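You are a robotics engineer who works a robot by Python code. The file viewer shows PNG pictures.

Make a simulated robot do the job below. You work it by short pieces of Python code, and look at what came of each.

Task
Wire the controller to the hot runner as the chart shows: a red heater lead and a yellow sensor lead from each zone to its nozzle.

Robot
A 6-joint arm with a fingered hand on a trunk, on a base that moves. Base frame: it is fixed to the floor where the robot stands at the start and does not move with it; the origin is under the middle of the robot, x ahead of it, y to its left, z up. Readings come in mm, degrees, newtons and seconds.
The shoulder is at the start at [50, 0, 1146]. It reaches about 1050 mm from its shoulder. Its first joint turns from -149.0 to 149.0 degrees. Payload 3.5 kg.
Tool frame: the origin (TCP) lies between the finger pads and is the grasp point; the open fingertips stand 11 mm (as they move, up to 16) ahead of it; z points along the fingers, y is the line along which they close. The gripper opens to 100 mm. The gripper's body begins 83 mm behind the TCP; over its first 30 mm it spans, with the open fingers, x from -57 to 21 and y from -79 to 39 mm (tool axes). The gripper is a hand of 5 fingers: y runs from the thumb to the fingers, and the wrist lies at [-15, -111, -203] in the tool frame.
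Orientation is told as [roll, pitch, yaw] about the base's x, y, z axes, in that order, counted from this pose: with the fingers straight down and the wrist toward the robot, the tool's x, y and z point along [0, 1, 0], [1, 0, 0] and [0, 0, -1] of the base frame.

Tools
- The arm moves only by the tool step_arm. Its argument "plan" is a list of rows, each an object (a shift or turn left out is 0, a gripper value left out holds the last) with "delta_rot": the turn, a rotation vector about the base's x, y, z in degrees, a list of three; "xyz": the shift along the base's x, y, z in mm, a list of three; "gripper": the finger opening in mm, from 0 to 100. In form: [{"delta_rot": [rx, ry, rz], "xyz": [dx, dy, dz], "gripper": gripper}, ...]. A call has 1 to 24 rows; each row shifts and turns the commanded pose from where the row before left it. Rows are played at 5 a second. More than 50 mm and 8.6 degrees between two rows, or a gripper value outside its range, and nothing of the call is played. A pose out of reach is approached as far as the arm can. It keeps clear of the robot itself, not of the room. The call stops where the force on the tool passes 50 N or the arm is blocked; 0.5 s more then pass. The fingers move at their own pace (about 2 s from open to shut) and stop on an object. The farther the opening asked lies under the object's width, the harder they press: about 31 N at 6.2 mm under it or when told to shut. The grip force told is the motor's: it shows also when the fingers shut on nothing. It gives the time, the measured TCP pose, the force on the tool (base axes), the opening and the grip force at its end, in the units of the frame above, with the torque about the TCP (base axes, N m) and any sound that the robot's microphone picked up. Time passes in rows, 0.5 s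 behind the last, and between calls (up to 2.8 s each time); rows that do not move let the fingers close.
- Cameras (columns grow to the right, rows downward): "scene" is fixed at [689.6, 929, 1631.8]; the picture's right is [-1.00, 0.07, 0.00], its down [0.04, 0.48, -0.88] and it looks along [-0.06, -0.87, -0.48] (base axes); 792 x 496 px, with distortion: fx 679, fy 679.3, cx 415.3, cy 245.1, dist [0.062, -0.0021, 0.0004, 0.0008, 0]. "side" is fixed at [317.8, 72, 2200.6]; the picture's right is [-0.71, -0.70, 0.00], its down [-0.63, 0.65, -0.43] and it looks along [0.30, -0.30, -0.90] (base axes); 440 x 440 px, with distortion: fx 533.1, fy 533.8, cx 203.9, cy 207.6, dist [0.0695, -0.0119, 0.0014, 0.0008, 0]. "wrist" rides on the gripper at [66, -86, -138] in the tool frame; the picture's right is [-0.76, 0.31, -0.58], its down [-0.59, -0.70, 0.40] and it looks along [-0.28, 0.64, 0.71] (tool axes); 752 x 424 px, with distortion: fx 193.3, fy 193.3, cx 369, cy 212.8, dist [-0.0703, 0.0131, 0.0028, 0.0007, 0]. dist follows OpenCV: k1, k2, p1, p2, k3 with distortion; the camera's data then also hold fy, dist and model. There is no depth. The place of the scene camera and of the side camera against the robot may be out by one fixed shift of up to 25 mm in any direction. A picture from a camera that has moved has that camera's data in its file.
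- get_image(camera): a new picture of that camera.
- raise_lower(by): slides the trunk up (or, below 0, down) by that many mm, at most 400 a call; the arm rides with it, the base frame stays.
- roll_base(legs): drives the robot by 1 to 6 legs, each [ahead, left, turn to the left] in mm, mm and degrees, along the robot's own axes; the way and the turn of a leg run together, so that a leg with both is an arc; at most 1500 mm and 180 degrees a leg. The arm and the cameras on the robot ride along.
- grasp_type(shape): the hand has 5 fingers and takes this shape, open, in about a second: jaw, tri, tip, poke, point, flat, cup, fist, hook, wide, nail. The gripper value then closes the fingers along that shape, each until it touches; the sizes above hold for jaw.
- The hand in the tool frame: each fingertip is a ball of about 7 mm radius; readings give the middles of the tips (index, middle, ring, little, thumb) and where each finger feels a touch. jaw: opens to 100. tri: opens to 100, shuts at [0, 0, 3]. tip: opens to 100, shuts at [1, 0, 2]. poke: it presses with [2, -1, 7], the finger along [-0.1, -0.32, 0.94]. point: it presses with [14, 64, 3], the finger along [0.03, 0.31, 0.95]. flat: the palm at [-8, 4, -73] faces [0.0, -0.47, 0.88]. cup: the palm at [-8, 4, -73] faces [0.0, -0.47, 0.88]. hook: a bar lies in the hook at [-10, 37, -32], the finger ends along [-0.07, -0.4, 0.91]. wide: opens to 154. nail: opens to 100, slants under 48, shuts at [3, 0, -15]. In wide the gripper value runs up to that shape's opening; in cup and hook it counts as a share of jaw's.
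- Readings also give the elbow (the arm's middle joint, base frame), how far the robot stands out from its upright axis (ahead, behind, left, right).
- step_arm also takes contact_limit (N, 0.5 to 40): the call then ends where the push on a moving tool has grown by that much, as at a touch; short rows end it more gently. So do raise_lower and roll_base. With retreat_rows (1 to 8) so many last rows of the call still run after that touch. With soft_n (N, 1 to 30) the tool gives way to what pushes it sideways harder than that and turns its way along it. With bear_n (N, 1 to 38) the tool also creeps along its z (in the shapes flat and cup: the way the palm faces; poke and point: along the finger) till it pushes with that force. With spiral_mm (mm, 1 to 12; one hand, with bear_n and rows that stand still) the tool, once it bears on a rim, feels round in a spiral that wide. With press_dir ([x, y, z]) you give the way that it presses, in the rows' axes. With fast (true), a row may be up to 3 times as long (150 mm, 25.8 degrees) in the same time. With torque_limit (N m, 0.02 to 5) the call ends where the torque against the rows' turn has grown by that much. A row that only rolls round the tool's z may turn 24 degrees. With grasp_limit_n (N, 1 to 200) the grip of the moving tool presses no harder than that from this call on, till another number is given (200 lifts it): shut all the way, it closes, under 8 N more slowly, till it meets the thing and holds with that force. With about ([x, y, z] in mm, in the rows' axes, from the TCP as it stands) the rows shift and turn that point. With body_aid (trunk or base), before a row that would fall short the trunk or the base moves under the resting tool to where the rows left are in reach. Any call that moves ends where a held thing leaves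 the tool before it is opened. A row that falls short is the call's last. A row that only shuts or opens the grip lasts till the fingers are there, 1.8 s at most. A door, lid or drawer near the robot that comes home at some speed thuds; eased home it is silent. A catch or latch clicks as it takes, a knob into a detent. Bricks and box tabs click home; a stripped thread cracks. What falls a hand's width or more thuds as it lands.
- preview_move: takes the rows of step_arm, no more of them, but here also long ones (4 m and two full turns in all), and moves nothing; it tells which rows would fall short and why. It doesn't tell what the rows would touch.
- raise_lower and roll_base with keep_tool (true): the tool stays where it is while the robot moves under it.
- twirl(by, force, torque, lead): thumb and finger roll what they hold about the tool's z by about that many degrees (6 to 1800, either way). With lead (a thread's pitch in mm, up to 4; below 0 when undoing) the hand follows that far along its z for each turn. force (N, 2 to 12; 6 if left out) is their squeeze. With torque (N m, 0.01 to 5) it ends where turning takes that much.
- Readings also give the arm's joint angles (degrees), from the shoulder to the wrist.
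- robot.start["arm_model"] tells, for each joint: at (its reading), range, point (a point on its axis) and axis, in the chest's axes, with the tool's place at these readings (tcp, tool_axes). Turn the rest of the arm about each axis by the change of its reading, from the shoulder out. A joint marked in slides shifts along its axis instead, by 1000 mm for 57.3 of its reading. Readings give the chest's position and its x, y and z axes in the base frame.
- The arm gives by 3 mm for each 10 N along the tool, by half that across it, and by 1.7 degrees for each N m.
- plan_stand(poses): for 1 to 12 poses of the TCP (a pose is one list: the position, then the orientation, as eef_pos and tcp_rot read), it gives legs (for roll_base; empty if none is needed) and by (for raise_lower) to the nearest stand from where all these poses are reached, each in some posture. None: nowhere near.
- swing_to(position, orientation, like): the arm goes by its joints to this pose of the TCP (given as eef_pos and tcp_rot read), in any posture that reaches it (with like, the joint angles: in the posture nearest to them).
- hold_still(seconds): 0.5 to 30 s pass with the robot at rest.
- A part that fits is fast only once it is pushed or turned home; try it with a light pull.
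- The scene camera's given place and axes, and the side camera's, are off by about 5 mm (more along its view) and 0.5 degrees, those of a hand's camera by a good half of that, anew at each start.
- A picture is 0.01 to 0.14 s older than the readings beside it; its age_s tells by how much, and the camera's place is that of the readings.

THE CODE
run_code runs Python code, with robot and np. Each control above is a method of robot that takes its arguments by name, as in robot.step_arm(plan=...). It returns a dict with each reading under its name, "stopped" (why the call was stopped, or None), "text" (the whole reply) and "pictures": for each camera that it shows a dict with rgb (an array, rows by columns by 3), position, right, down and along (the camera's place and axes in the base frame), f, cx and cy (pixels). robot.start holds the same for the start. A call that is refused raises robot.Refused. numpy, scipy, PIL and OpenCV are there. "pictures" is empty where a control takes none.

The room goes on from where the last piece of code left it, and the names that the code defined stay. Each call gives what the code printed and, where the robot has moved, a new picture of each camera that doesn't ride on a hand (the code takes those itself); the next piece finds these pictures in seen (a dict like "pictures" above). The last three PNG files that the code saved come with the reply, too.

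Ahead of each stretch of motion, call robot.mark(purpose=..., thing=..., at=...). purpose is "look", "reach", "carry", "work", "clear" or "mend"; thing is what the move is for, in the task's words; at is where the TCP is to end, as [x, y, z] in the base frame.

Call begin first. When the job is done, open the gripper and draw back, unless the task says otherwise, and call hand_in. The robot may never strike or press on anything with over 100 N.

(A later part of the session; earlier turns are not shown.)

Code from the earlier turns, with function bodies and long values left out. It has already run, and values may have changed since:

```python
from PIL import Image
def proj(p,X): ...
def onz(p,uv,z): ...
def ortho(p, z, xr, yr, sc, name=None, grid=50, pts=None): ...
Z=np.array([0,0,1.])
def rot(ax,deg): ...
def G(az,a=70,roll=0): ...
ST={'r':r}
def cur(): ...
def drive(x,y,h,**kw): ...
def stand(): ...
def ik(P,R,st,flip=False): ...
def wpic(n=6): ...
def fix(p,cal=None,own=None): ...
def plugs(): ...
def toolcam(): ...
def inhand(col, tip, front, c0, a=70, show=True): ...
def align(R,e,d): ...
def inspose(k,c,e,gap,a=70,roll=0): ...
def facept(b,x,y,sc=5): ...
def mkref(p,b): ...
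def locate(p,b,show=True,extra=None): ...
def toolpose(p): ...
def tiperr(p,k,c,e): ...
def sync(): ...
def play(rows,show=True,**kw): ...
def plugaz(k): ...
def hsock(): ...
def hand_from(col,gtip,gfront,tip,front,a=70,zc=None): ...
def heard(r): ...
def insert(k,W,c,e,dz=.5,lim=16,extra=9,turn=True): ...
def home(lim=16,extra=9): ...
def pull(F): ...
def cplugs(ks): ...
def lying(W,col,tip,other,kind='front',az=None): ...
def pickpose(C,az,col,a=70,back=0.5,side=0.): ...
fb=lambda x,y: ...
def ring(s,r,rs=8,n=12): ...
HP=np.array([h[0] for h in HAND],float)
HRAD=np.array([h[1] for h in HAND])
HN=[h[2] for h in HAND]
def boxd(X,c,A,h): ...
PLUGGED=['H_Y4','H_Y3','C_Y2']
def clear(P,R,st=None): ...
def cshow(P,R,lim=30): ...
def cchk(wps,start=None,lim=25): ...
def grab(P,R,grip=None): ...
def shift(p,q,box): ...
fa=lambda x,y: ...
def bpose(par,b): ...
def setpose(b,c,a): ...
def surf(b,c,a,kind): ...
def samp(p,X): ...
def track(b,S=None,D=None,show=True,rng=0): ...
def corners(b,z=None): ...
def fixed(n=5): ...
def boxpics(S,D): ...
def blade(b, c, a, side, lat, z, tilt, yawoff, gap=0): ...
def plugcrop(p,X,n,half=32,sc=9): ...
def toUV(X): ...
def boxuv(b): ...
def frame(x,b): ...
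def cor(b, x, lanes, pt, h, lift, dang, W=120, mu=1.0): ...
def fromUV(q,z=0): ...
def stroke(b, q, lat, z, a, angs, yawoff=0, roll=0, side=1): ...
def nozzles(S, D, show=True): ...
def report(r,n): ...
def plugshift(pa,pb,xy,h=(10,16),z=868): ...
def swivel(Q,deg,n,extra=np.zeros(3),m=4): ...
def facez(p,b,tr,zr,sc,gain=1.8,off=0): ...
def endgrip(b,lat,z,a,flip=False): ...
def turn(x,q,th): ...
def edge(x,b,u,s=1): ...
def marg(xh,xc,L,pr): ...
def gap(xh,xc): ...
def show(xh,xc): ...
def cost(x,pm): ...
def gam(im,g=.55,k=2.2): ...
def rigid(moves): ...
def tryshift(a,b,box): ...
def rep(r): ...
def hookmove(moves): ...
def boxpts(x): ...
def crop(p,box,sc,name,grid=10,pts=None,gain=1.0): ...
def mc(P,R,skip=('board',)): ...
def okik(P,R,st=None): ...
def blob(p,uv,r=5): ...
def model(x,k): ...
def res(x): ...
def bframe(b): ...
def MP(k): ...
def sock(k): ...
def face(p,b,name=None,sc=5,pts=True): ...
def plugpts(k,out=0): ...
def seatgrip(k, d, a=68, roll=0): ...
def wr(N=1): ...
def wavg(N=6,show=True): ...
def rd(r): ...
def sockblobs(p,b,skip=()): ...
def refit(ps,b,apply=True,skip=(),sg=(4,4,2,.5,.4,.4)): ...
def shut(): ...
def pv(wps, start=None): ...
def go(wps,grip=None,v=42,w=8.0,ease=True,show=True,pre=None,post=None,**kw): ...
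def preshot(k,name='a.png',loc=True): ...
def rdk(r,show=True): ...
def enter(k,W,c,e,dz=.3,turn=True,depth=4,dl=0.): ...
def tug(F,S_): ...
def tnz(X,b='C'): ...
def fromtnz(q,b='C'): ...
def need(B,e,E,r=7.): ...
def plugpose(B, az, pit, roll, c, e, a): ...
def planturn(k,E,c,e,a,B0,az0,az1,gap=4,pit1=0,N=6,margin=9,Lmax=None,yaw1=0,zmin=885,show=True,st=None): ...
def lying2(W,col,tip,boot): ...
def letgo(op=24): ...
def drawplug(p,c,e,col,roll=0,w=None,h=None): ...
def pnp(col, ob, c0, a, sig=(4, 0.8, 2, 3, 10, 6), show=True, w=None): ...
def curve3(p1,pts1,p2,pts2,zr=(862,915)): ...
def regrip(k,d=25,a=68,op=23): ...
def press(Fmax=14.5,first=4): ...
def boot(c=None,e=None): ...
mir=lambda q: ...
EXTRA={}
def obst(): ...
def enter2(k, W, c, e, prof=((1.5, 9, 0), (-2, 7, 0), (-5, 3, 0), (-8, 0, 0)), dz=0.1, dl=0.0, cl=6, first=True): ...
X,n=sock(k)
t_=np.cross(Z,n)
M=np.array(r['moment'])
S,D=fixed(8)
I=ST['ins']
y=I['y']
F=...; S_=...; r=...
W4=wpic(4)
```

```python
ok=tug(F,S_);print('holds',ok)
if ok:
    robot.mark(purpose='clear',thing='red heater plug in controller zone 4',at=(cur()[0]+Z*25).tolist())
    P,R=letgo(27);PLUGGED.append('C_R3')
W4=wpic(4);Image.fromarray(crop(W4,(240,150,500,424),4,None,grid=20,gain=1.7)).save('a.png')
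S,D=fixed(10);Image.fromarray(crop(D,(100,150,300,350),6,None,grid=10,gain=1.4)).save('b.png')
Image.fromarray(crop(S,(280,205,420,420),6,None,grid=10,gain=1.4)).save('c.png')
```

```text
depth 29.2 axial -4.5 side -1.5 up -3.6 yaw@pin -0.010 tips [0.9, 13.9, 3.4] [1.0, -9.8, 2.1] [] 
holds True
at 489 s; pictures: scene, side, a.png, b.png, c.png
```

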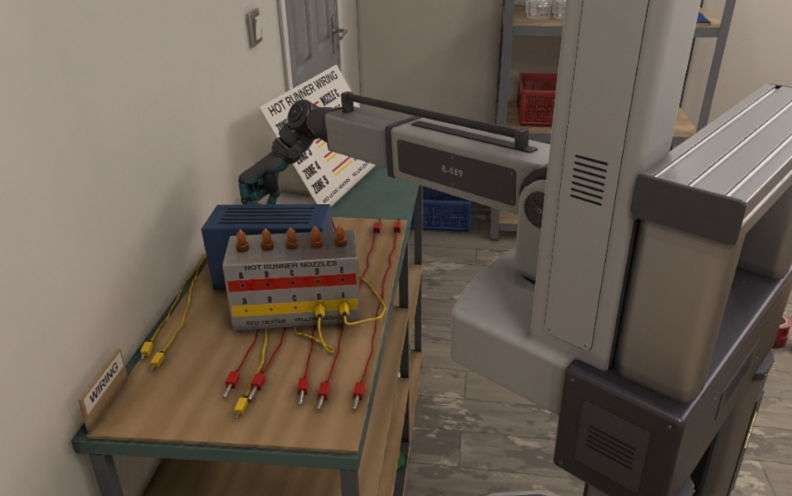

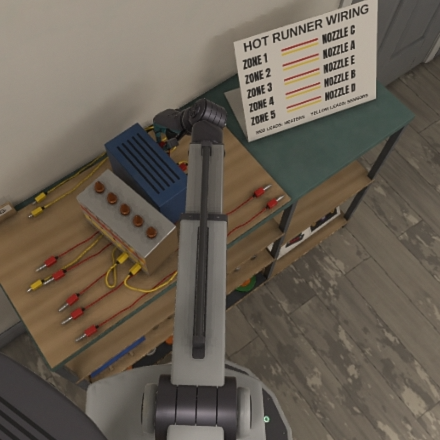

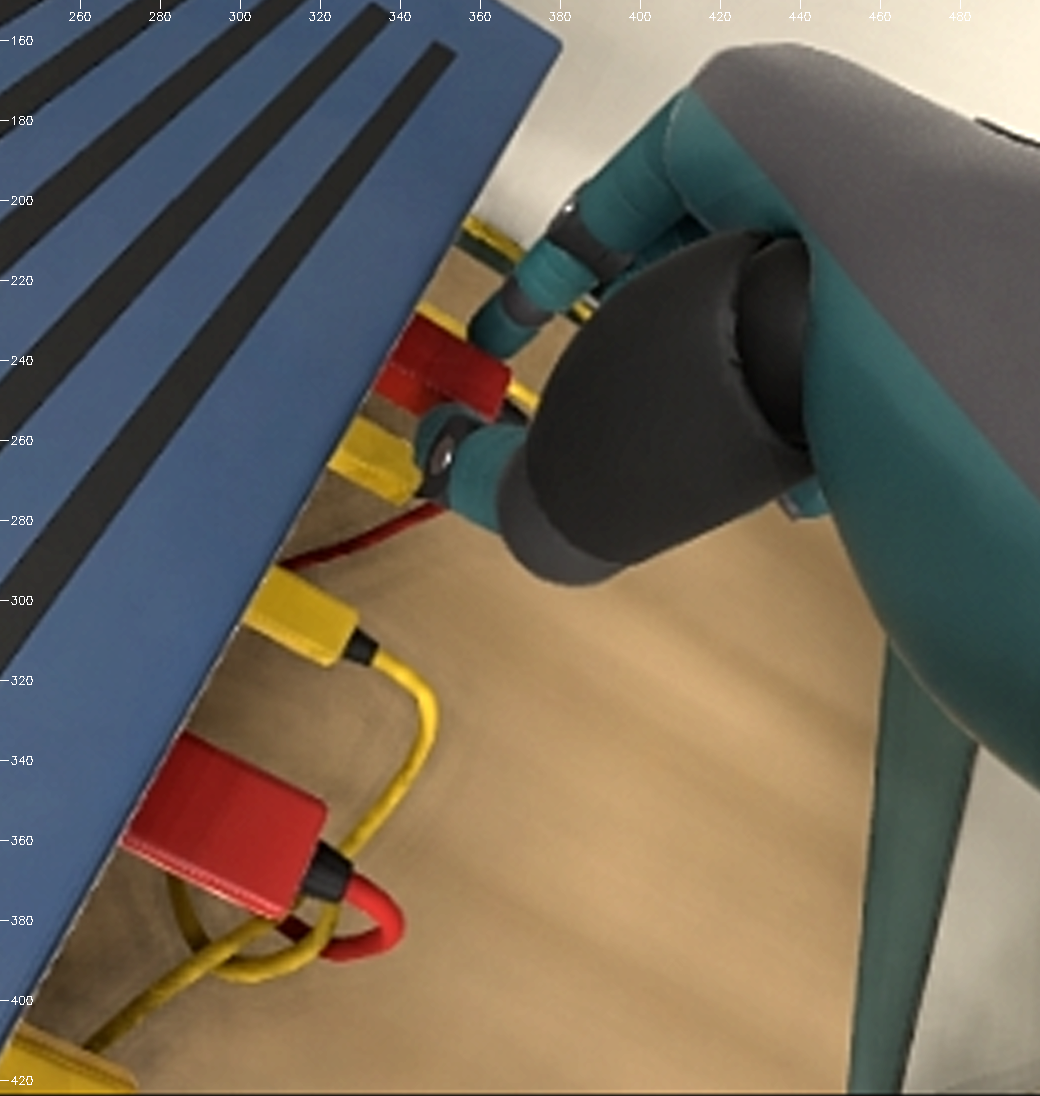

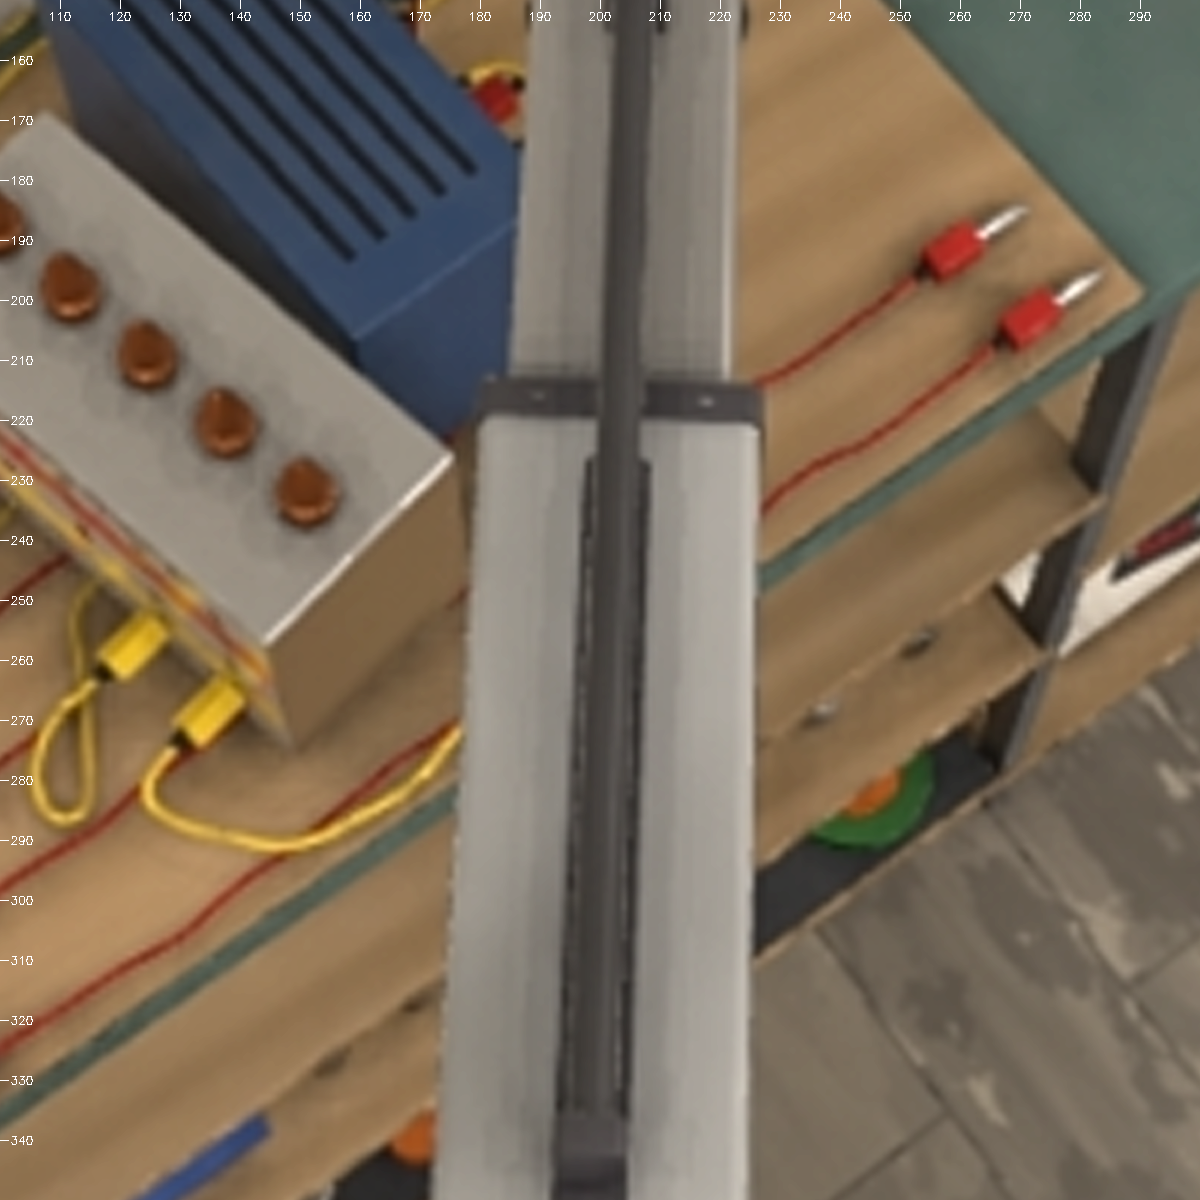

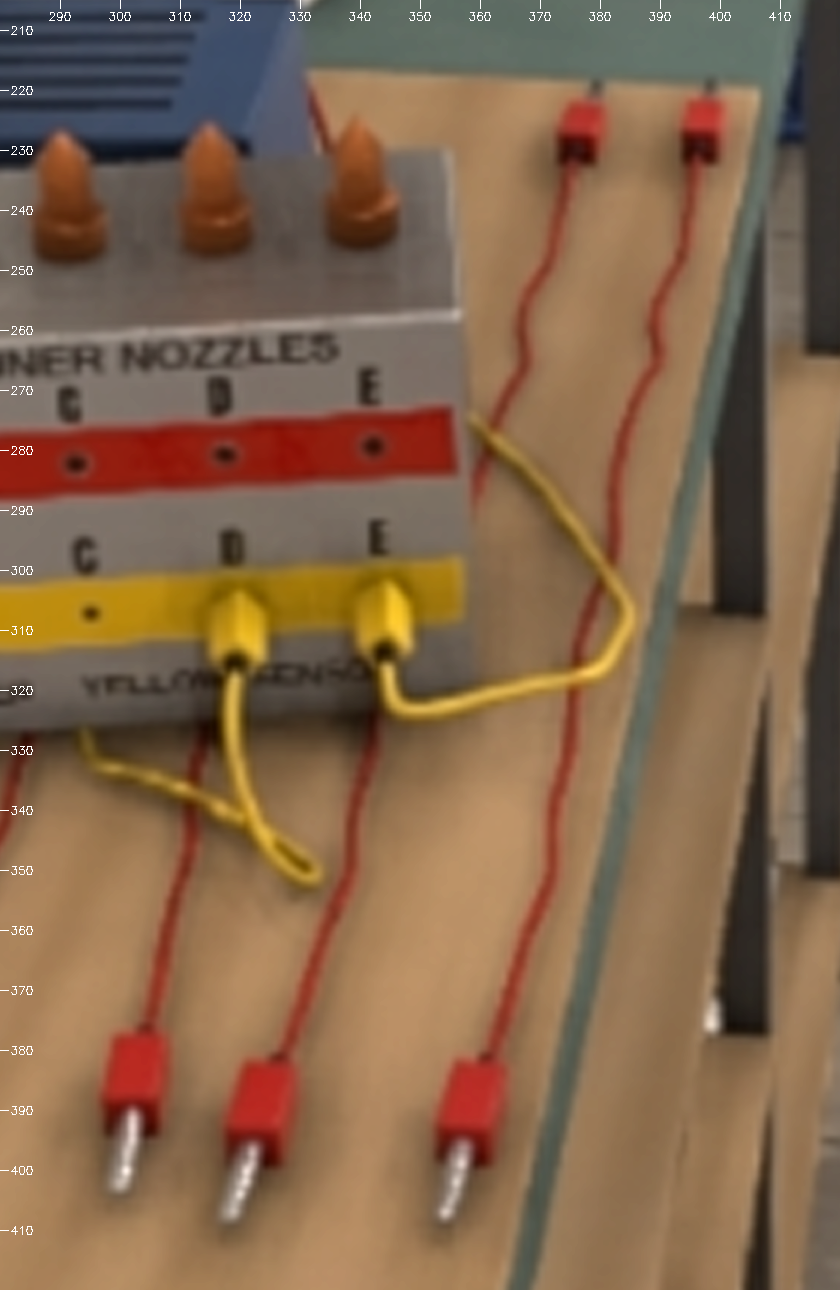

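```python
q=fix(S)
for nm,pp in (('R4c',[(376,232),(375,240),(372,248),(367,258),(367.5,266),(363,275),(359,288)]),('R4h',[(343,324),(339,341),(338.5,351),(333,365),(327,381)]),('R5',[(396.5,232),(394,246),(389,258),(389.5,265),(383,280),(382,297),(376,312),(375,328),(372,340),(372,351),(366,367),(361,381)]),('Y5',[(359,274),(370,285),(381,300)])):
    X=onz(q,pp,862.5);print(nm,X[:,:2].round().tolist(),'len',np.linalg.norm(np.diff(X,axis=0),axis=1).sum().round())
print(onz(fix(D),[(177,249),(226,214.5),(240,205),(253,196)],862.5).round())
print([ (round(p[0]),round(p[1])) for p in (fromtnz([118.4,0,0],'H'),fromtnz([118.4,-108.4,0],'H'),fromtnz([-119,0,0]),fromtnz([-119,-108.4,0]))])
o1=ortho(D,862.5,(580,1130),(-580,120),1.6,None);o2=ortho(S,862.5,(580,1130),(-580,120),1.6,None)
Image.fromarray(np.vstack([o1,o2])).save('a.png')
```

```text
R4c [[674.0, -516.0], [677.0, -477.0], [685.0, -440.0], [696.0, -395.0], [696.0, -361.0], [705.0, -324.0], [714.0, -274.0]] len 247.0
R4h [[744.0, -149.0], [750.0, -97.0], [750.0, -68.0], [758.0, -29.0], [767.0, 12.0]] len 164.0
R5 [[625.0, -513.0], [634.0, -445.0], [647.0, -392.0], [647.0, -361.0], [663.0, -301.0], [667.0, -237.0], [680.0, -185.0], [683.0, -132.0], [689.0, -96.0], [689.0, -63.0], [700.0, -19.0], [709.0, 17.0]] len 539.0
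Y5 [[714.0, -329.0], [691.0, -283.0], [669.0, -226.0]] len 112.0
[[ 714. -254.  862.]
 [ 691. -420.  862.]
 [ 683. -468.  862.]
 [ 676. -514.  862.]]
[(713, -153), (717, -261), (768, -372), (779, -264)]
at 489 s; pictures: a.png
```

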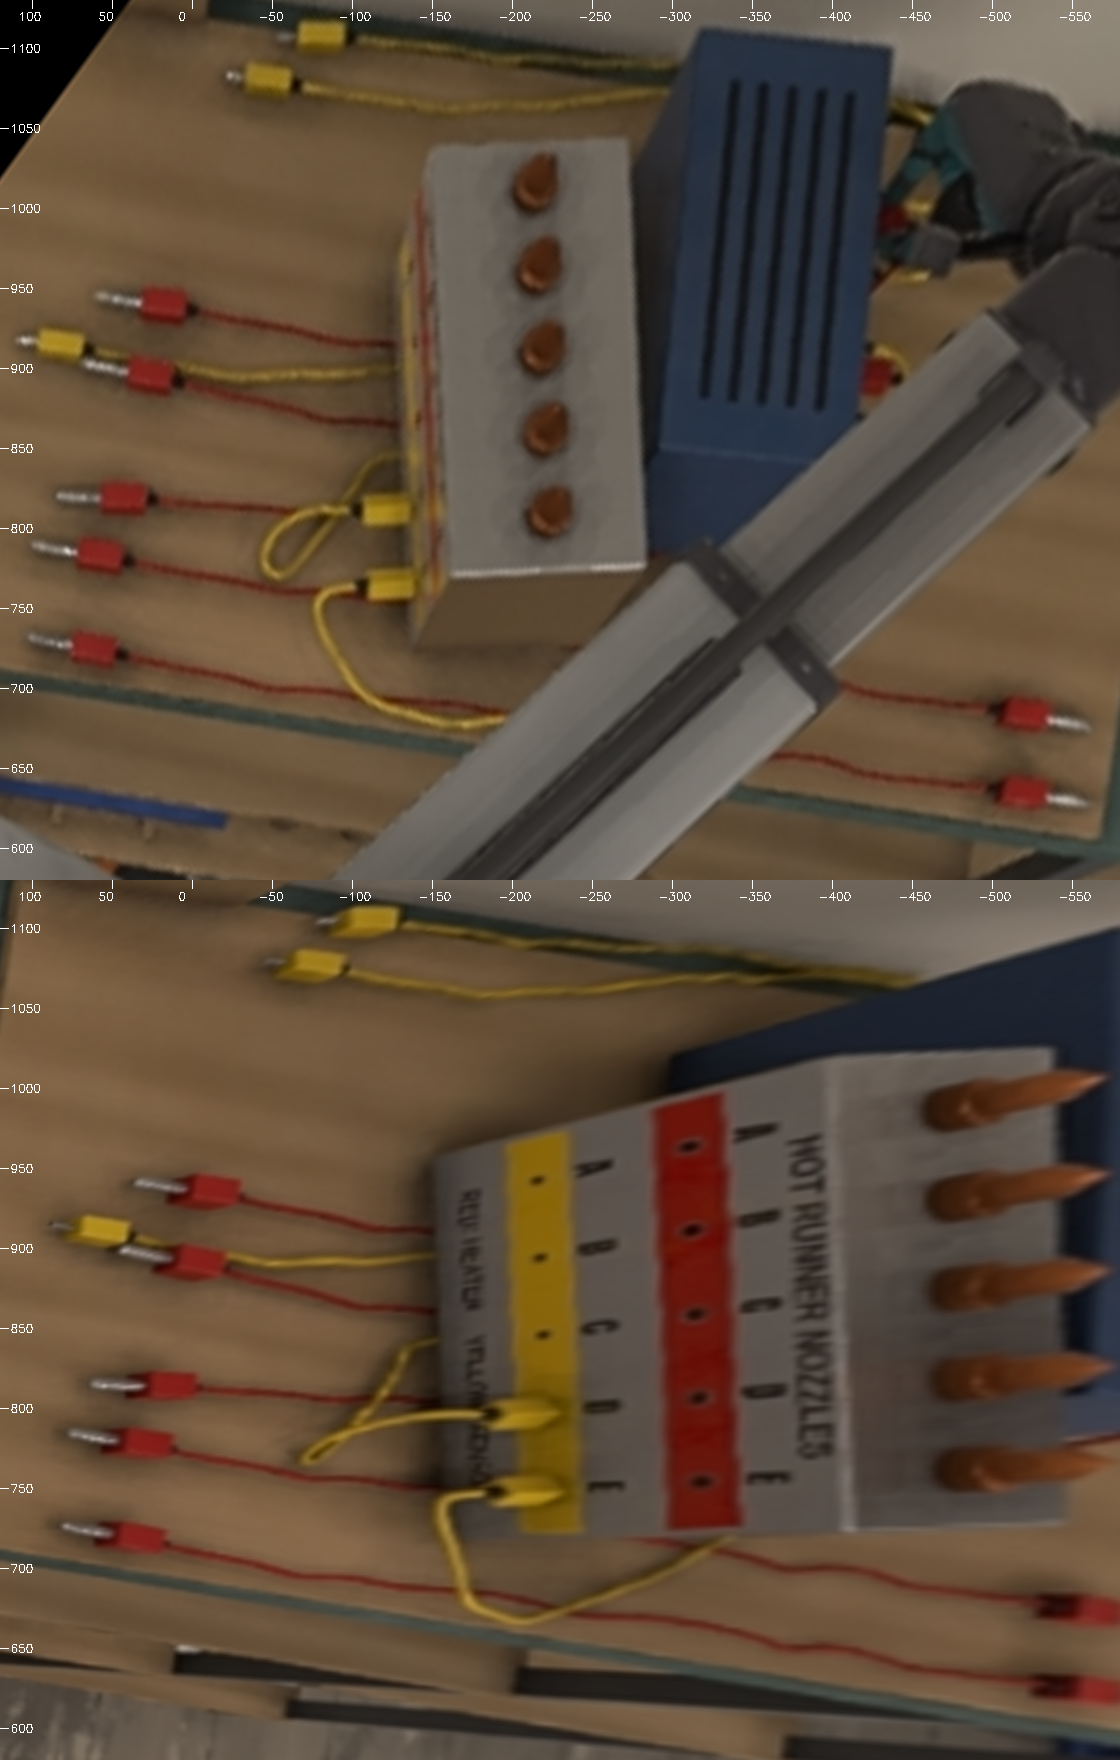

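```python
for st in [(315,350,-62,1203),(325,345,-55,1203),(300,355,-45,1203)]:
    print(st,toUV(np.array([st[0],st[1],0])))
    for nm,P_,R_ in (('pinch',[710,-290,869],G(80,62)),('hover',[708,-300,910],G(80,62)),('p1',[675,-270,880],G(30,62)),('p2',[640,-235,882],G(25,62)),('p3',[612,-215,884],G(25,62)),('p3b',[612,-215,884],G(35,62)),('A y',[918,-100,912],G(-87.5,70)),('A r',[918,-85,955],G(-87.5,55)),('A r2',[918,-120,967],G(-87.5,72)),('Y1',[1080,-85,873],G(81,70)),('Y3',[912,62,873],G(81,70)),('R2',[885,5,873],G(75,72)),('turn',[880,-70,930],G(10,70)),('E',[741,-120,912],G(-87.5,68))):
        cl=clear(np.array(P_,float),R_,st);print('  ',nm,ik(np.array(P_,float),R_,st).round(),{kk:(round(v[0]),v[1]) for kk,v in cl.items() if v[0]<20 and kk!='board'})
```

```text
(315, 350, -62, 1203) [255.6 395.2]
   pinch [  8.  77. 742.  46. -83. -59.] {}
   hover [  9.  81. 742.  45. -85. -57.] {}
   p1 [  8.  75. 584.  41. -46. -23.] {}
   p2 [ 10.  74. 530.  40. -43. -20.] {}
   p3 [ 12.  73. 503.  42. -44. -23.] {}
   p3b [ 14.  74. 526.  45. -53. -33.] {}
   A y [ -37.   82.  764.  -33. -108.  157.] {}
   A r [ -42.   83.  738.  -43. -107.  165.] {}
   A r2 [ -36.   86.  770.  -33. -111.  152.] {'H': (17, 'thumb')}
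   Y1 [-26.  79. 782.  38. -57. -35.] {'H': (2, 'j6'), 'noz': (-7, 'j6'), 'wall': (-3, 'kn')}
   Y3 [-28.  75. 565.  39. -53. -37.] {}
   R2 [-23.  75. 562.  37. -51. -36.] {}
   turn [-30.  80. 529. -22. -44.  65.] {}
   E [ -29.   80.  617.  -37. -101.  152.] {'H_Y4': (11, 'thumb'), 'H_Y3': (2, 'thumb')}
(325, 345, -55, 1203) [266.3 391.9]
   pinch [ 16.  77. 735.  46. -83. -60.] {}
   hover [ 17.  81. 736.  45. -86. -58.] {}
   p1 [ 17.  75. 577.  42. -47. -24.] {}
   p2 [ 19.  73. 524.  41. -44. -22.] {}
   p3 [ 21.  73. 498.  43. -45. -25.] {}
   p3b [ 23.  74. 521.  46. -54. -35.] {}
   A y [ -30.   82.  750.  -33. -107.  156.] {}
   A r [ -34.   83.  723.  -43. -107.  165.] {}
   A r2 [ -28.   86.  756.  -33. -111.  151.] {'H': (17, 'thumb')}
   Y1 [-18.  79. 768.  38. -57. -36.] {'H': (2, 'j6'), 'noz': (-7, 'j6'), 'wall': (-3, 'kn')}
   Y3 [-20.  75. 552.  40. -53. -38.] {}
   R2 [-15.  75. 549.  38. -52. -37.] {}
   turn [-22.  80. 515. -22. -43.  65.] {}
   E [ -22.   80.  604.  -37. -100.  152.] {'H_Y4': (11, 'thumb'), 'H_Y3': (2, 'thumb')}
(300, 355, -45, 1203) [240.  397.8]
   pinch [ 25.  78. 755.  46. -83. -59.] {}
   hover [ 26.  81. 756.  45. -85. -57.] {}
   p1 [ 26.  75. 597.  41. -47. -22.] {}
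   p2 [ 27.  74. 543.  40. -44. -20.] {}
   p3 [ 30.  73. 516.  42. -45. -23.] {}
   p3b [ 31.  74. 539.  45. -53. -33.] {}
   A y [ -20.   82.  772.  -33. -107.  156.] {}
   A r [ -24.   83.  745.  -44. -107.  164.] {}
   A r2 [ -18.   86.  779.  -33. -111.  151.] {'H': (17, 'thumb')}
   Y1 [ -8.  79. 792.  38. -58. -36.] {'H': (2, 'j6'), 'noz': (-7, 'j6'), 'wall': (-3, 'kn')}
   Y3 [-10.  75. 574.  39. -53. -37.] {}
   R2 [ -5.  76. 572.  37. -52. -37.] {}
   turn [-12.  81. 538. -21. -43.  64.] {}
   E [ -11.   80.  627.  -37. -100.  151.] {'H_Y4': (11, 'thumb'), 'H_Y3': (2, 'thumb')}
at 489 s; pictures: none, as the robot has not moved
```

```python
EXTRA['loopR1']=('C',(35,35,935),(10,9,25))
def simdrive(P,R,x,y,h):
    b=stand();th=np.radians(h-b[2]);d=(rot(Z,-b[2])@np.array([x-b[0],y-b[1],0]))[:2]
    V=lambda th:np.array([[np.sin(th),-(1-np.cos(th))],[1-np.cos(th),np.sin(th)]])/th if abs(th)>1e-4 else np.eye(2)
    d=np.linalg.solve(V(th),d);best={}
    for s in np.linspace(.05,1,20):
        o=np.array([b[0],b[1],0])+rot(Z,b[2])@np.r_[V(th*s)@d*s,0];M=rot(Z,np.degrees(th*s));Pn=o+M@(P-np.array([b[0],b[1],0]));Rn=M@R
        for kk,v in clear(Pn,Rn,(o[0],o[1],b[2]+np.degrees(th*s),b[3])).items():
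            if v[0]<40 and (kk not in best or v[0]<best[kk][0]): best[kk]=(round(v[0]),v[1],round(s,2))
    print('end',Pn.round(),'az',np.degrees(np.arctan2(Rn[1,0],Rn[0,0])).round(),best);return Pn,Rn
P,R=cur();Pl=fromtnz([40,62,1040]);Rl=G(88,68)
w=[(P+n*10+Z*24,G(85,75)),(Pl,Rl)];print(cchk(w),pv(w))
simdrive(Pl,Rl,315,350,-61.5)
```

```text
rows 2 ok min [  3.2  86.5 636.1  36.  -81.9 -47.4] max [  7.6  91.6 690.7  41.3 -67.7 -44.8]
clearance {'C': (13, 'pip', 0), 'C_R3': (14, 'thumb', 0), 'loopR1': (16, 'thumb', 0)}
True (True, 'every row is in reach')
end [ 719. -293. 1040.] az 71.0 {'C': (35, 'thumb', np.float64(0.6))}
at 489 s; pictures: scene, side
```

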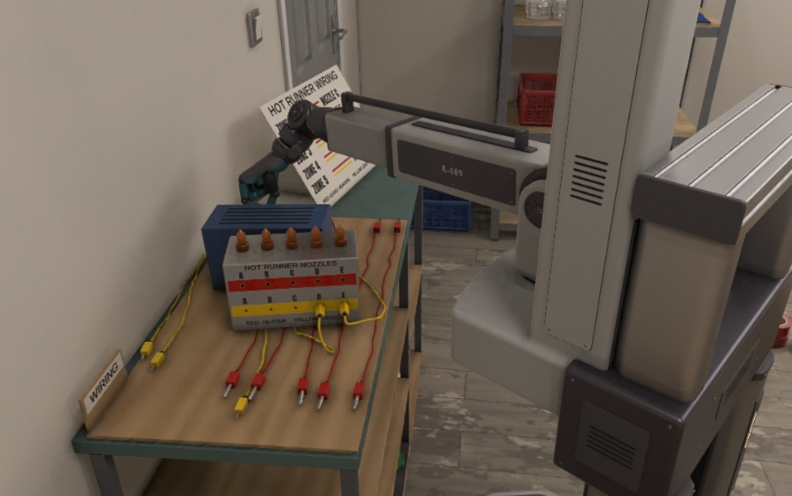

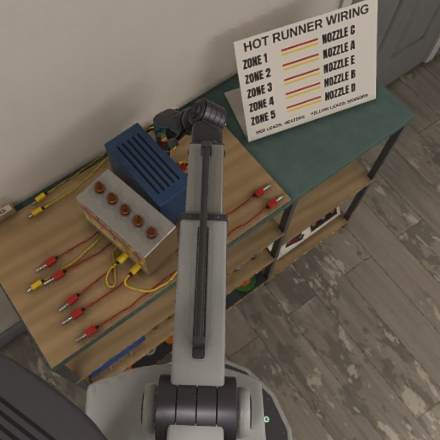

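```python
robot.mark(purpose='clear',thing='red heater plug in controller zone 4',at=Pl.tolist())
r=go(w,v=30)
robot.mark(purpose='reach',thing='red heater lead caught under the hot runner',at=[710,-290,870])
r=drive(315,350,-62.5);sync()
W=wpic();Image.fromarray(crop(W,(0,0,752,424),1.9,None,grid=50,gain=1.4)).save('a.png')
```

```text
t 490.6 pos [920.0, -452.8, 1037.7] rpy [22.1, -0.4, -1.8] F [0.4, 0.4, 0.9] w 26.0 0.0 q [7.9, 91.3, 0.0, 12.3, 41.7, -81.9, -45.4]  
    joints allow a turn about the tool's z of: [140.0, -20.0] | stops so far: 1, the hardest at 51 N
t 492.8 pos [706.2, -304.4, 1039.0] rpy [22.1, -0.3, -20.3] F [0.8, 0.5, -0.2] w 26.0 0.1 q [7.9, 91.3, 0.0, 12.3, 41.7, -81.9, -45.4]  
    stops so far: 1, the hardest at 51 N
base (313.6, 348.7, -62.54061581554198, 1203.3)
at 493 s; pictures: scene, side, a.png
```

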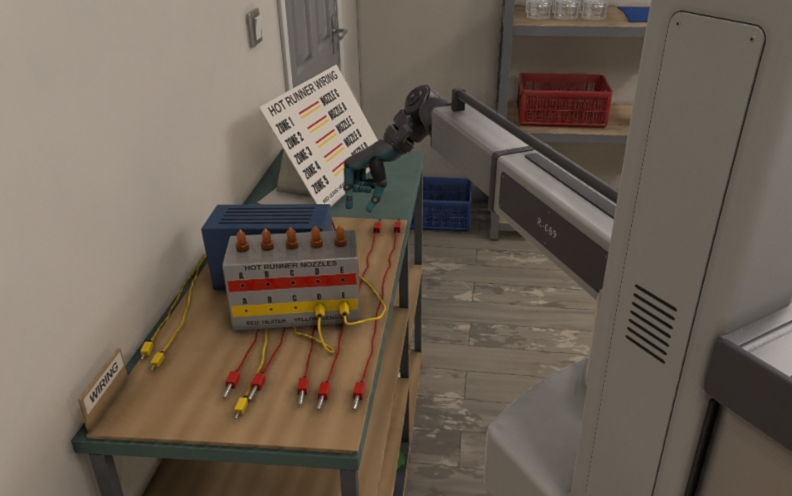

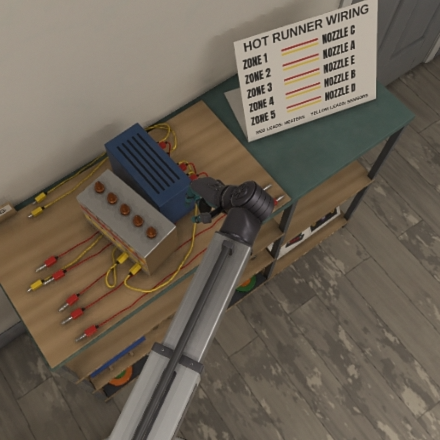

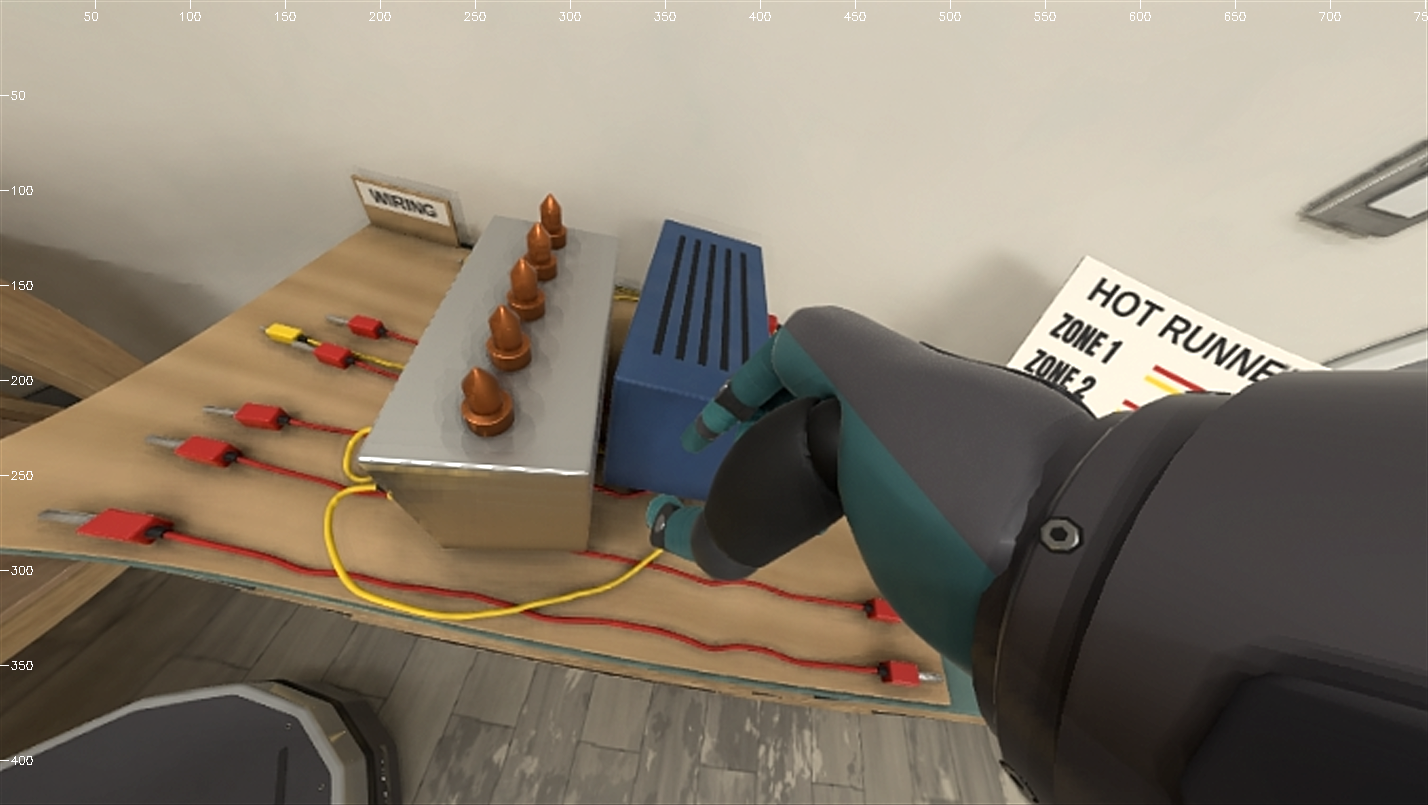

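```python
S,D=fixed(10)
q=fix(W)
cor=np.array([fromtnz([118.4,-108.4,865.2],'H'),fromtnz([118.4,0,865.2],'H'),fromtnz([118.4,-108.4,1007.5],'H'),fromtnz([118.4,0,1007.5],'H'),fromtnz([-119,-108.4,868])])
Image.fromarray(crop(W,(215,235,395,340),8,None,grid=10,gain=1.5,pts=proj(q,cor))).save('a.png')
Image.fromarray(crop(D,(130,195,230,300),10,None,grid=10,gain=1.4,pts=proj(fix(D),cor))).save('b.png')
```

```text
at 493 s; pictures: a.png, b.png
```

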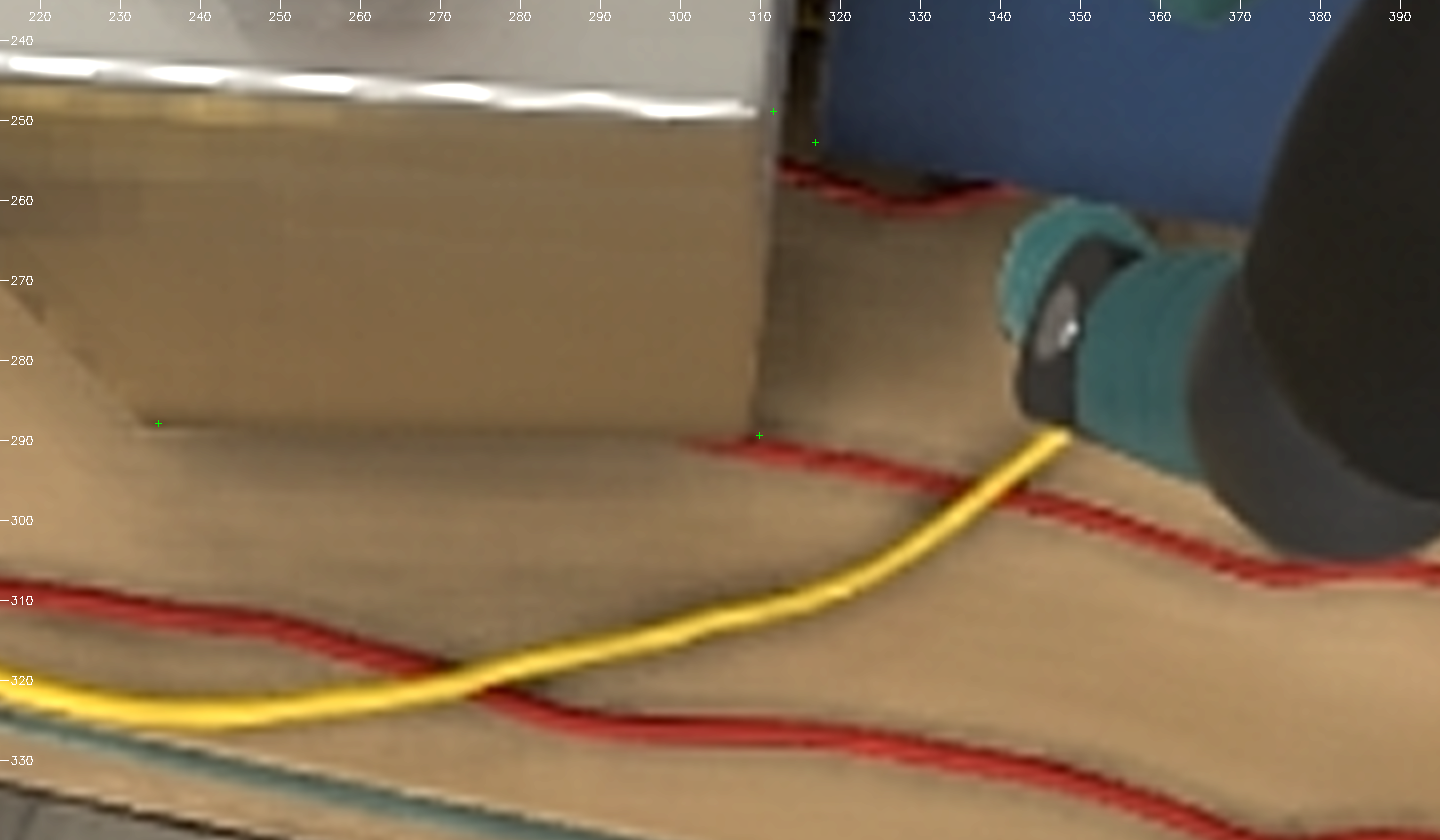

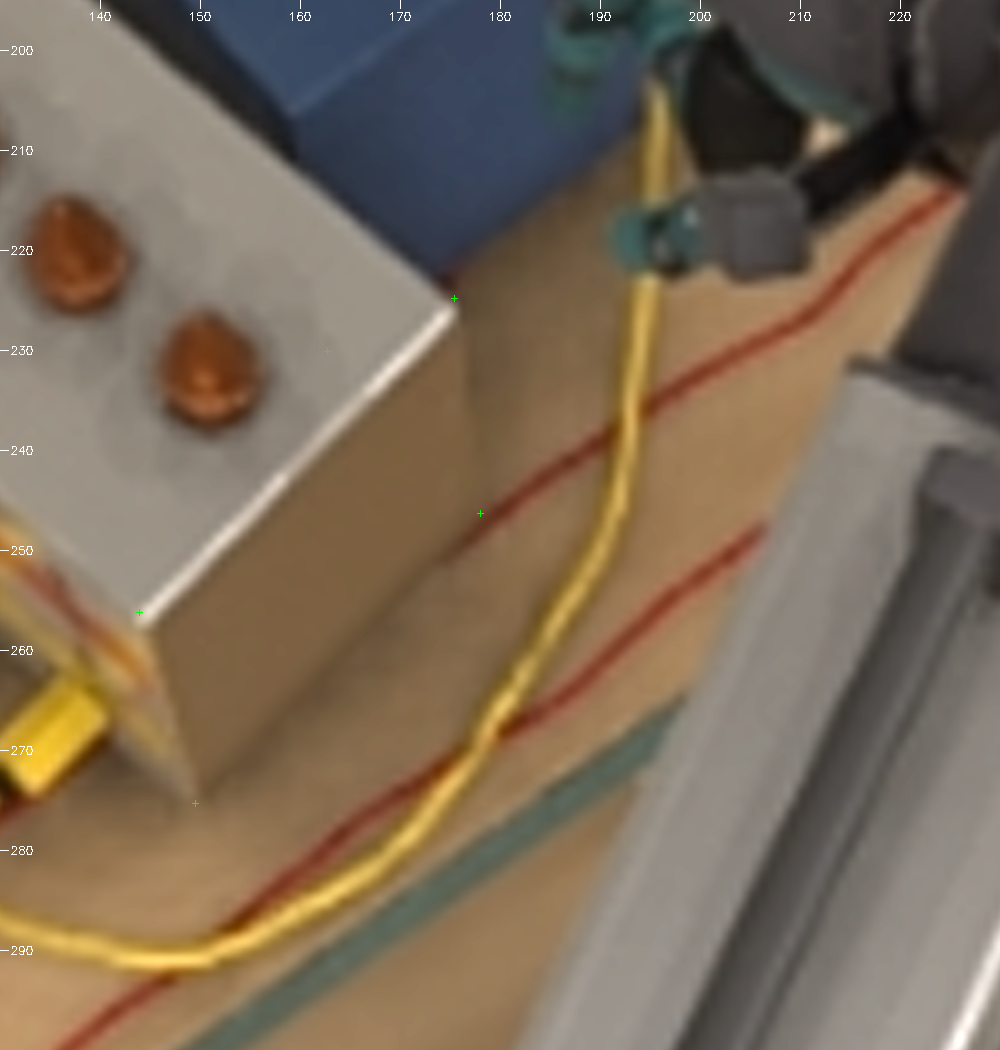

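```python
XR=onz(q,[(300,290),(305,290.5),(315,292),(325,293.8),(333,295.3),(339,296.5),(350,299),(362,303),(374,306.5)],862.5);print(XR.round(1))
XY=curve3(W,[(347,290),(339,296),(330,302),(320,308.5),(300,313.3),(275,320),(245,324),(220,322)],D,[(196,205),(195,222),(193,237),(191,248),(185,258),(179,268),(170,279),(160,286),(148,291),(135,289)]);print(XY.round())
print(onz(q,[(309,289)],865.2),cor[0])
print(list(zip(HN,HP.tolist(),HRAD)))
for az_,a_ in ((80,62),(80,70),(70,65),(78,55)):
    Pq=np.array([711,-282,869.5]);cl=clear(Pq,G(az_,a_));print(az_,a_,ik(Pq,G(az_,a_),stand()).round(),{kk:(round(v[0]),v[1]) for kk,v in cl.items() if v[0]<30})
```

```text
[[ 716.3 -246.1  862.5]
 [ 716.  -253.8  862.5]
 [ 714.5 -269.5  862.5]
 [ 712.5 -285.3  862.5]
 [ 710.8 -298.2  862.5]
 [ 709.4 -307.9  862.5]
 [ 706.2 -325.8  862.5]
 [ 700.7 -345.7  862.5]
 [ 695.8 -365.7  862.5]]
[-183.  -51.  900.] 0.0 866 914
[-192.  -61.  898.] 0.0 864 914
[-204.  -72.  904.] 0.0 864 914
[-214.  -84.  905.] 0.0 862 914
[-216. -111.  862.] 0.6 862 912
[-230. -142.  862.] 0.1 862 899
[-242. -176.  875.] 0.0 864 893
[-245. -202.  888.] 0.1 880 896
[[ 710. -315.  900.]
 [ 701. -304.  898.]
 [ 691. -291.  904.]
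 [ 682. -279.  905.]
 [ 683. -252.  862.]
 [ 673. -219.  862.]
 [ 665. -184.  875.]
 [ 664. -158.  888.]]
[[ 717.9 -259.7  865.2]] [ 717.3 -261.2  865.2]
[('kn', [13.0, 28.0, -66.0], np.float64(11.0)), ('kn', [-7.0, 28.0, -70.0], np.float64(11.0)), ('kn', [-27.0, 26.0, -70.0], np.float64(11.0)), ('kn', [-47.0, 22.0, -72.0], np.float64(11.0)), ('palm', [6.0, -5.0, -92.0], np.float64(17.0)), ('palm', [-41.0, -5.0, -92.0], np.float64(17.0)), ('palm', [-18.0, -5.0, -92.0], np.float64(18.0)), ('heel', [0.0, -35.0, -112.0], np.float64(20.0)), ('heel', [-34.0, -35.0, -112.0], np.float64(20.0)), ('thumb', [6.0, -35.0, -80.0], np.float64(17.0)), ('thumb', [4.0, -35.0, -60.0], np.float64(15.0)), ('thumb', [3.0, -34.0, -42.0], np.float64(12.0)), ('thumb', [1.0, -26.0, -15.0], np.float64(10.5)), ('pip', [7.0, 30.0, -30.0], np.float64(9.0)), ('pip', [-8.0, 30.0, -28.0], np.float64(9.0)), ('pip', [-26.0, 28.0, -32.0], np.float64(9.0)), ('pip', [-44.0, 24.0, -42.0], np.float64(9.0)), ('curl', [-9.0, -11.0, -32.0], np.float64(7.5)), ('curl', [-23.0, -17.0, -41.0], np.float64(7.5)), ('curl', [-33.0, -17.0, -49.0], np.float64(7.5)), ('cam', [69.0, -93.0, -146.0], np.float64(19.0)), ('cam', [40.0, -90.0, -152.0], np.float64(10.0)), ('j6', [-15.0, -111.0, -203.0], np.float64(48.0)), ('wrist', [12.0, -54.2, -127.0], np.float64(8.0)), ('wrist', [8.382685902179844, -43.400000000000006, -135.1], np.float64(8.0)), ('wrist', [-1.4999999999999964, -35.49385127825613, -141.0296115413079], np.float64(8.0)), ('wrist', [-14.999999999999998, -32.6, -143.2], np.float64(8.0)), ('wrist', [-28.499999999999993, -35.49385127825612, -141.0296115413079], np.float64(8.0)), ('wrist', [-38.382685902179844, -43.400000000000006, -135.1], np.float64(8.0)), ('wrist', [-42.0, -54.2, -127.0], np.float64(8.0)), ('wrist',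 [-38.382685902179844, -65.0, -118.9], np.float64(8.0)), ('wrist', [-28.500000000000014, -72.90614872174388, -112.9703884586921], np.float64(8.0)), ('wrist', [-15.000000000000005, -75.80000000000001, -110.8], np.float64(8.0)), ('wrist', [-1.4999999999999964, -72.90614872174388, -112.9703884586921], np.float64(8.0)), ('wrist', [8.382685902179837, -65.00000000000001, -118.89999999999999], np.float64(8.0)), ('wrist', [13.0, -64.4, -140.6], np.float64(8.0)), ('wrist', [9.248711305964285, -53.2, -149.0], np.float64(8.0)), ('wrist', [-0.9999999999999964, -45.00103095522858, -155.14922678357857], np.float64(8.0)), ('wrist', [-14.999999999999998, -42.0, -157.4], np.float64(8.0)), ('wrist', [-28.999999999999993, -45.00103095522857, -155.14922678357857], np.float64(8.0)), ('wrist', [-39.248711305964285, -53.2, -149.0], np.float64(8.0)), ('wrist', [-43.0, -64.4, -140.6], np.float64(8.0)), ('wrist', [-39.248711305964285, -75.6, -132.2], np.float64(8.0)), ('wrist', [-29.000000000000014, -83.79896904477143, -126.05077321642143], np.float64(8.0)), ('wrist', [-15.000000000000005, -86.80000000000001, -123.8], np.float64(8.0)), ('wrist', [-0.9999999999999964, -83.79896904477144, -126.05077321642142], np.float64(8.0)), ('wrist', [9.248711305964274, -75.60000000000002, -132.2], np.float64(8.0)), ('wrist', [15.0, -75.2, -155.0], np.float64(8.0)), ('wrist', [10.98076211353316, -63.2, -164.0], np.float64(8.0)), ('wrist', [3.552713678800501e-15, -54.415390309173475, -170.5884572681199], np.float64(8.0)), ('wrist', [-14.999999999999998, -51.2, -173.0], np.float64(8.0)), ('wrist', [-29.999999999999993, -54.415390309173475, -170.5884572681199], np.float64(8.0)), ('wrist', [-40.98076211353316, -63.2, -164.0], np.float64(8.0)), ('wrist', [-45.0, -75.2, -155.0], np.float64(8.0)), ('wrist', [-40.98076211353316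, -87.2, -146.0], np.float64(8.0)), ('wrist', [-30.000000000000014, -95.98460969082652, -139.4115427318801], np.float64(8.0)), ('wrist', [-15.000000000000005, -99.2, -137.0], np.float64(8.0)), ('wrist', [3.552713678800501e-15, -95.98460969082653, -139.4115427318801], np.float64(8.0)), ('wrist', [10.980762113533153, -87.20000000000002, -146.0], np.float64(8.0)), ('wrist', [15.0, -87.2, -171.0], np.float64(8.0)), ('wrist', [10.98076211353316, -75.2, -180.0], np.float64(8.0)), ('wrist', [3.552713678800501e-15, -66.41539030917347, -186.5884572681199], np.float64(8.0)), ('wrist', [-14.999999999999998, -63.2, -189.0], np.float64(8.0)), ('wrist', [-29.999999999999993, -66.41539030917347, -186.5884572681199], np.float64(8.0)), ('wrist', [-40.98076211353316, -75.2, -180.0], np.float64(8.0)), ('wrist', [-45.0, -87.2, -171.0], np.float64(8.0)), ('wrist', [-40.98076211353316, -99.2, -162.0], np.float64(8.0)), ('wrist', [-30.000000000000014, -107.98460969082652, -155.4115427318801], np.float64(8.0)), ('wrist', [-15.000000000000005, -111.2, -153.0], np.float64(8.0)), ('wrist', [3.552713678800501e-15, -107.98460969082653, -155.4115427318801], np.float64(8.0)), ('wrist', [10.980762113533153, -99.20000000000002, -162.0], np.float64(8.0))]
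80 62 [  7.  77. 734.  46. -82. -59.] {'H': (26, 'pip'), 'C': (28, 'pip'), 'board': (13, 'thumb')}
80 70 [  6.  78. 710.  42. -76. -62.] {'H': (21, 'pip'), 'C': (27, 'pip'), 'board': (13, 'thumb')}
70 65 [  7.  77. 700.  45. -73. -53.] {'H': (26, 'thumb'), 'C': (29, 'pip'), 'board': (13, 'thumb')}
78 55 [  8.  76. 749.  49. -86. -55.] {'H': (29, 'thumb'), 'C': (28, 'pip'), 'board': (10, 'pip')}
at 493 s; pictures: none, as the robot has not moved
```

```python
print(ST['r']['fingertips'])
Pq=np.array([713.,-282,871]);Rq=G(81,66)
w=[(np.array([706,-303,960.]),G(77,66)),(Pq+[-1,-4,26],Rq)];assert cchk(w)
r=go(w,grip=13);print(r['fingertips'])
W=wpic();q=fix(W);Image.fromarray(crop(W,(290,200,410,300),10,None,grid=10,gain=1.6,pts=proj(q,np.vstack([XR[:6],cor[:1]])))).save('a.png')
```

```text
[[-0.1, 20.2, 3.8], [-8.4, -12.2, -33.5], [-23.1, -15.9, -41.0], [-33.7, -16.5, -49.5], [0.1, -21.4, 3.0]]
rows 5 ok min [  6.7  79.9 693.3  41.6 -83.1 -59.6] max [  7.8  91.4 723.1  43.8 -81.7 -45.2]
clearance {}
t 495.0 pos [713.4, -285.6, 897.6] rpy [24.0, -0.3, -8.9] F [0.2, -0.9, 0.4] w 20.9 0.1 q [6.9, 79.9, 0.0, 14.0, 43.9, -81.8, -59.7]  
    joints allow a turn about the tool's z of: [160.0, -10.0] | stops so far: 1, the hardest at 51 N
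[[0.9, 13.3, 2.2], [-9.0, -12.1, -31.8], [-23.4, -17.4, -40.2], [-33.7, -16.5, -49.5], [0.2, -14.3, 1.4]]
at 496 s; pictures: scene, side, a.png
```

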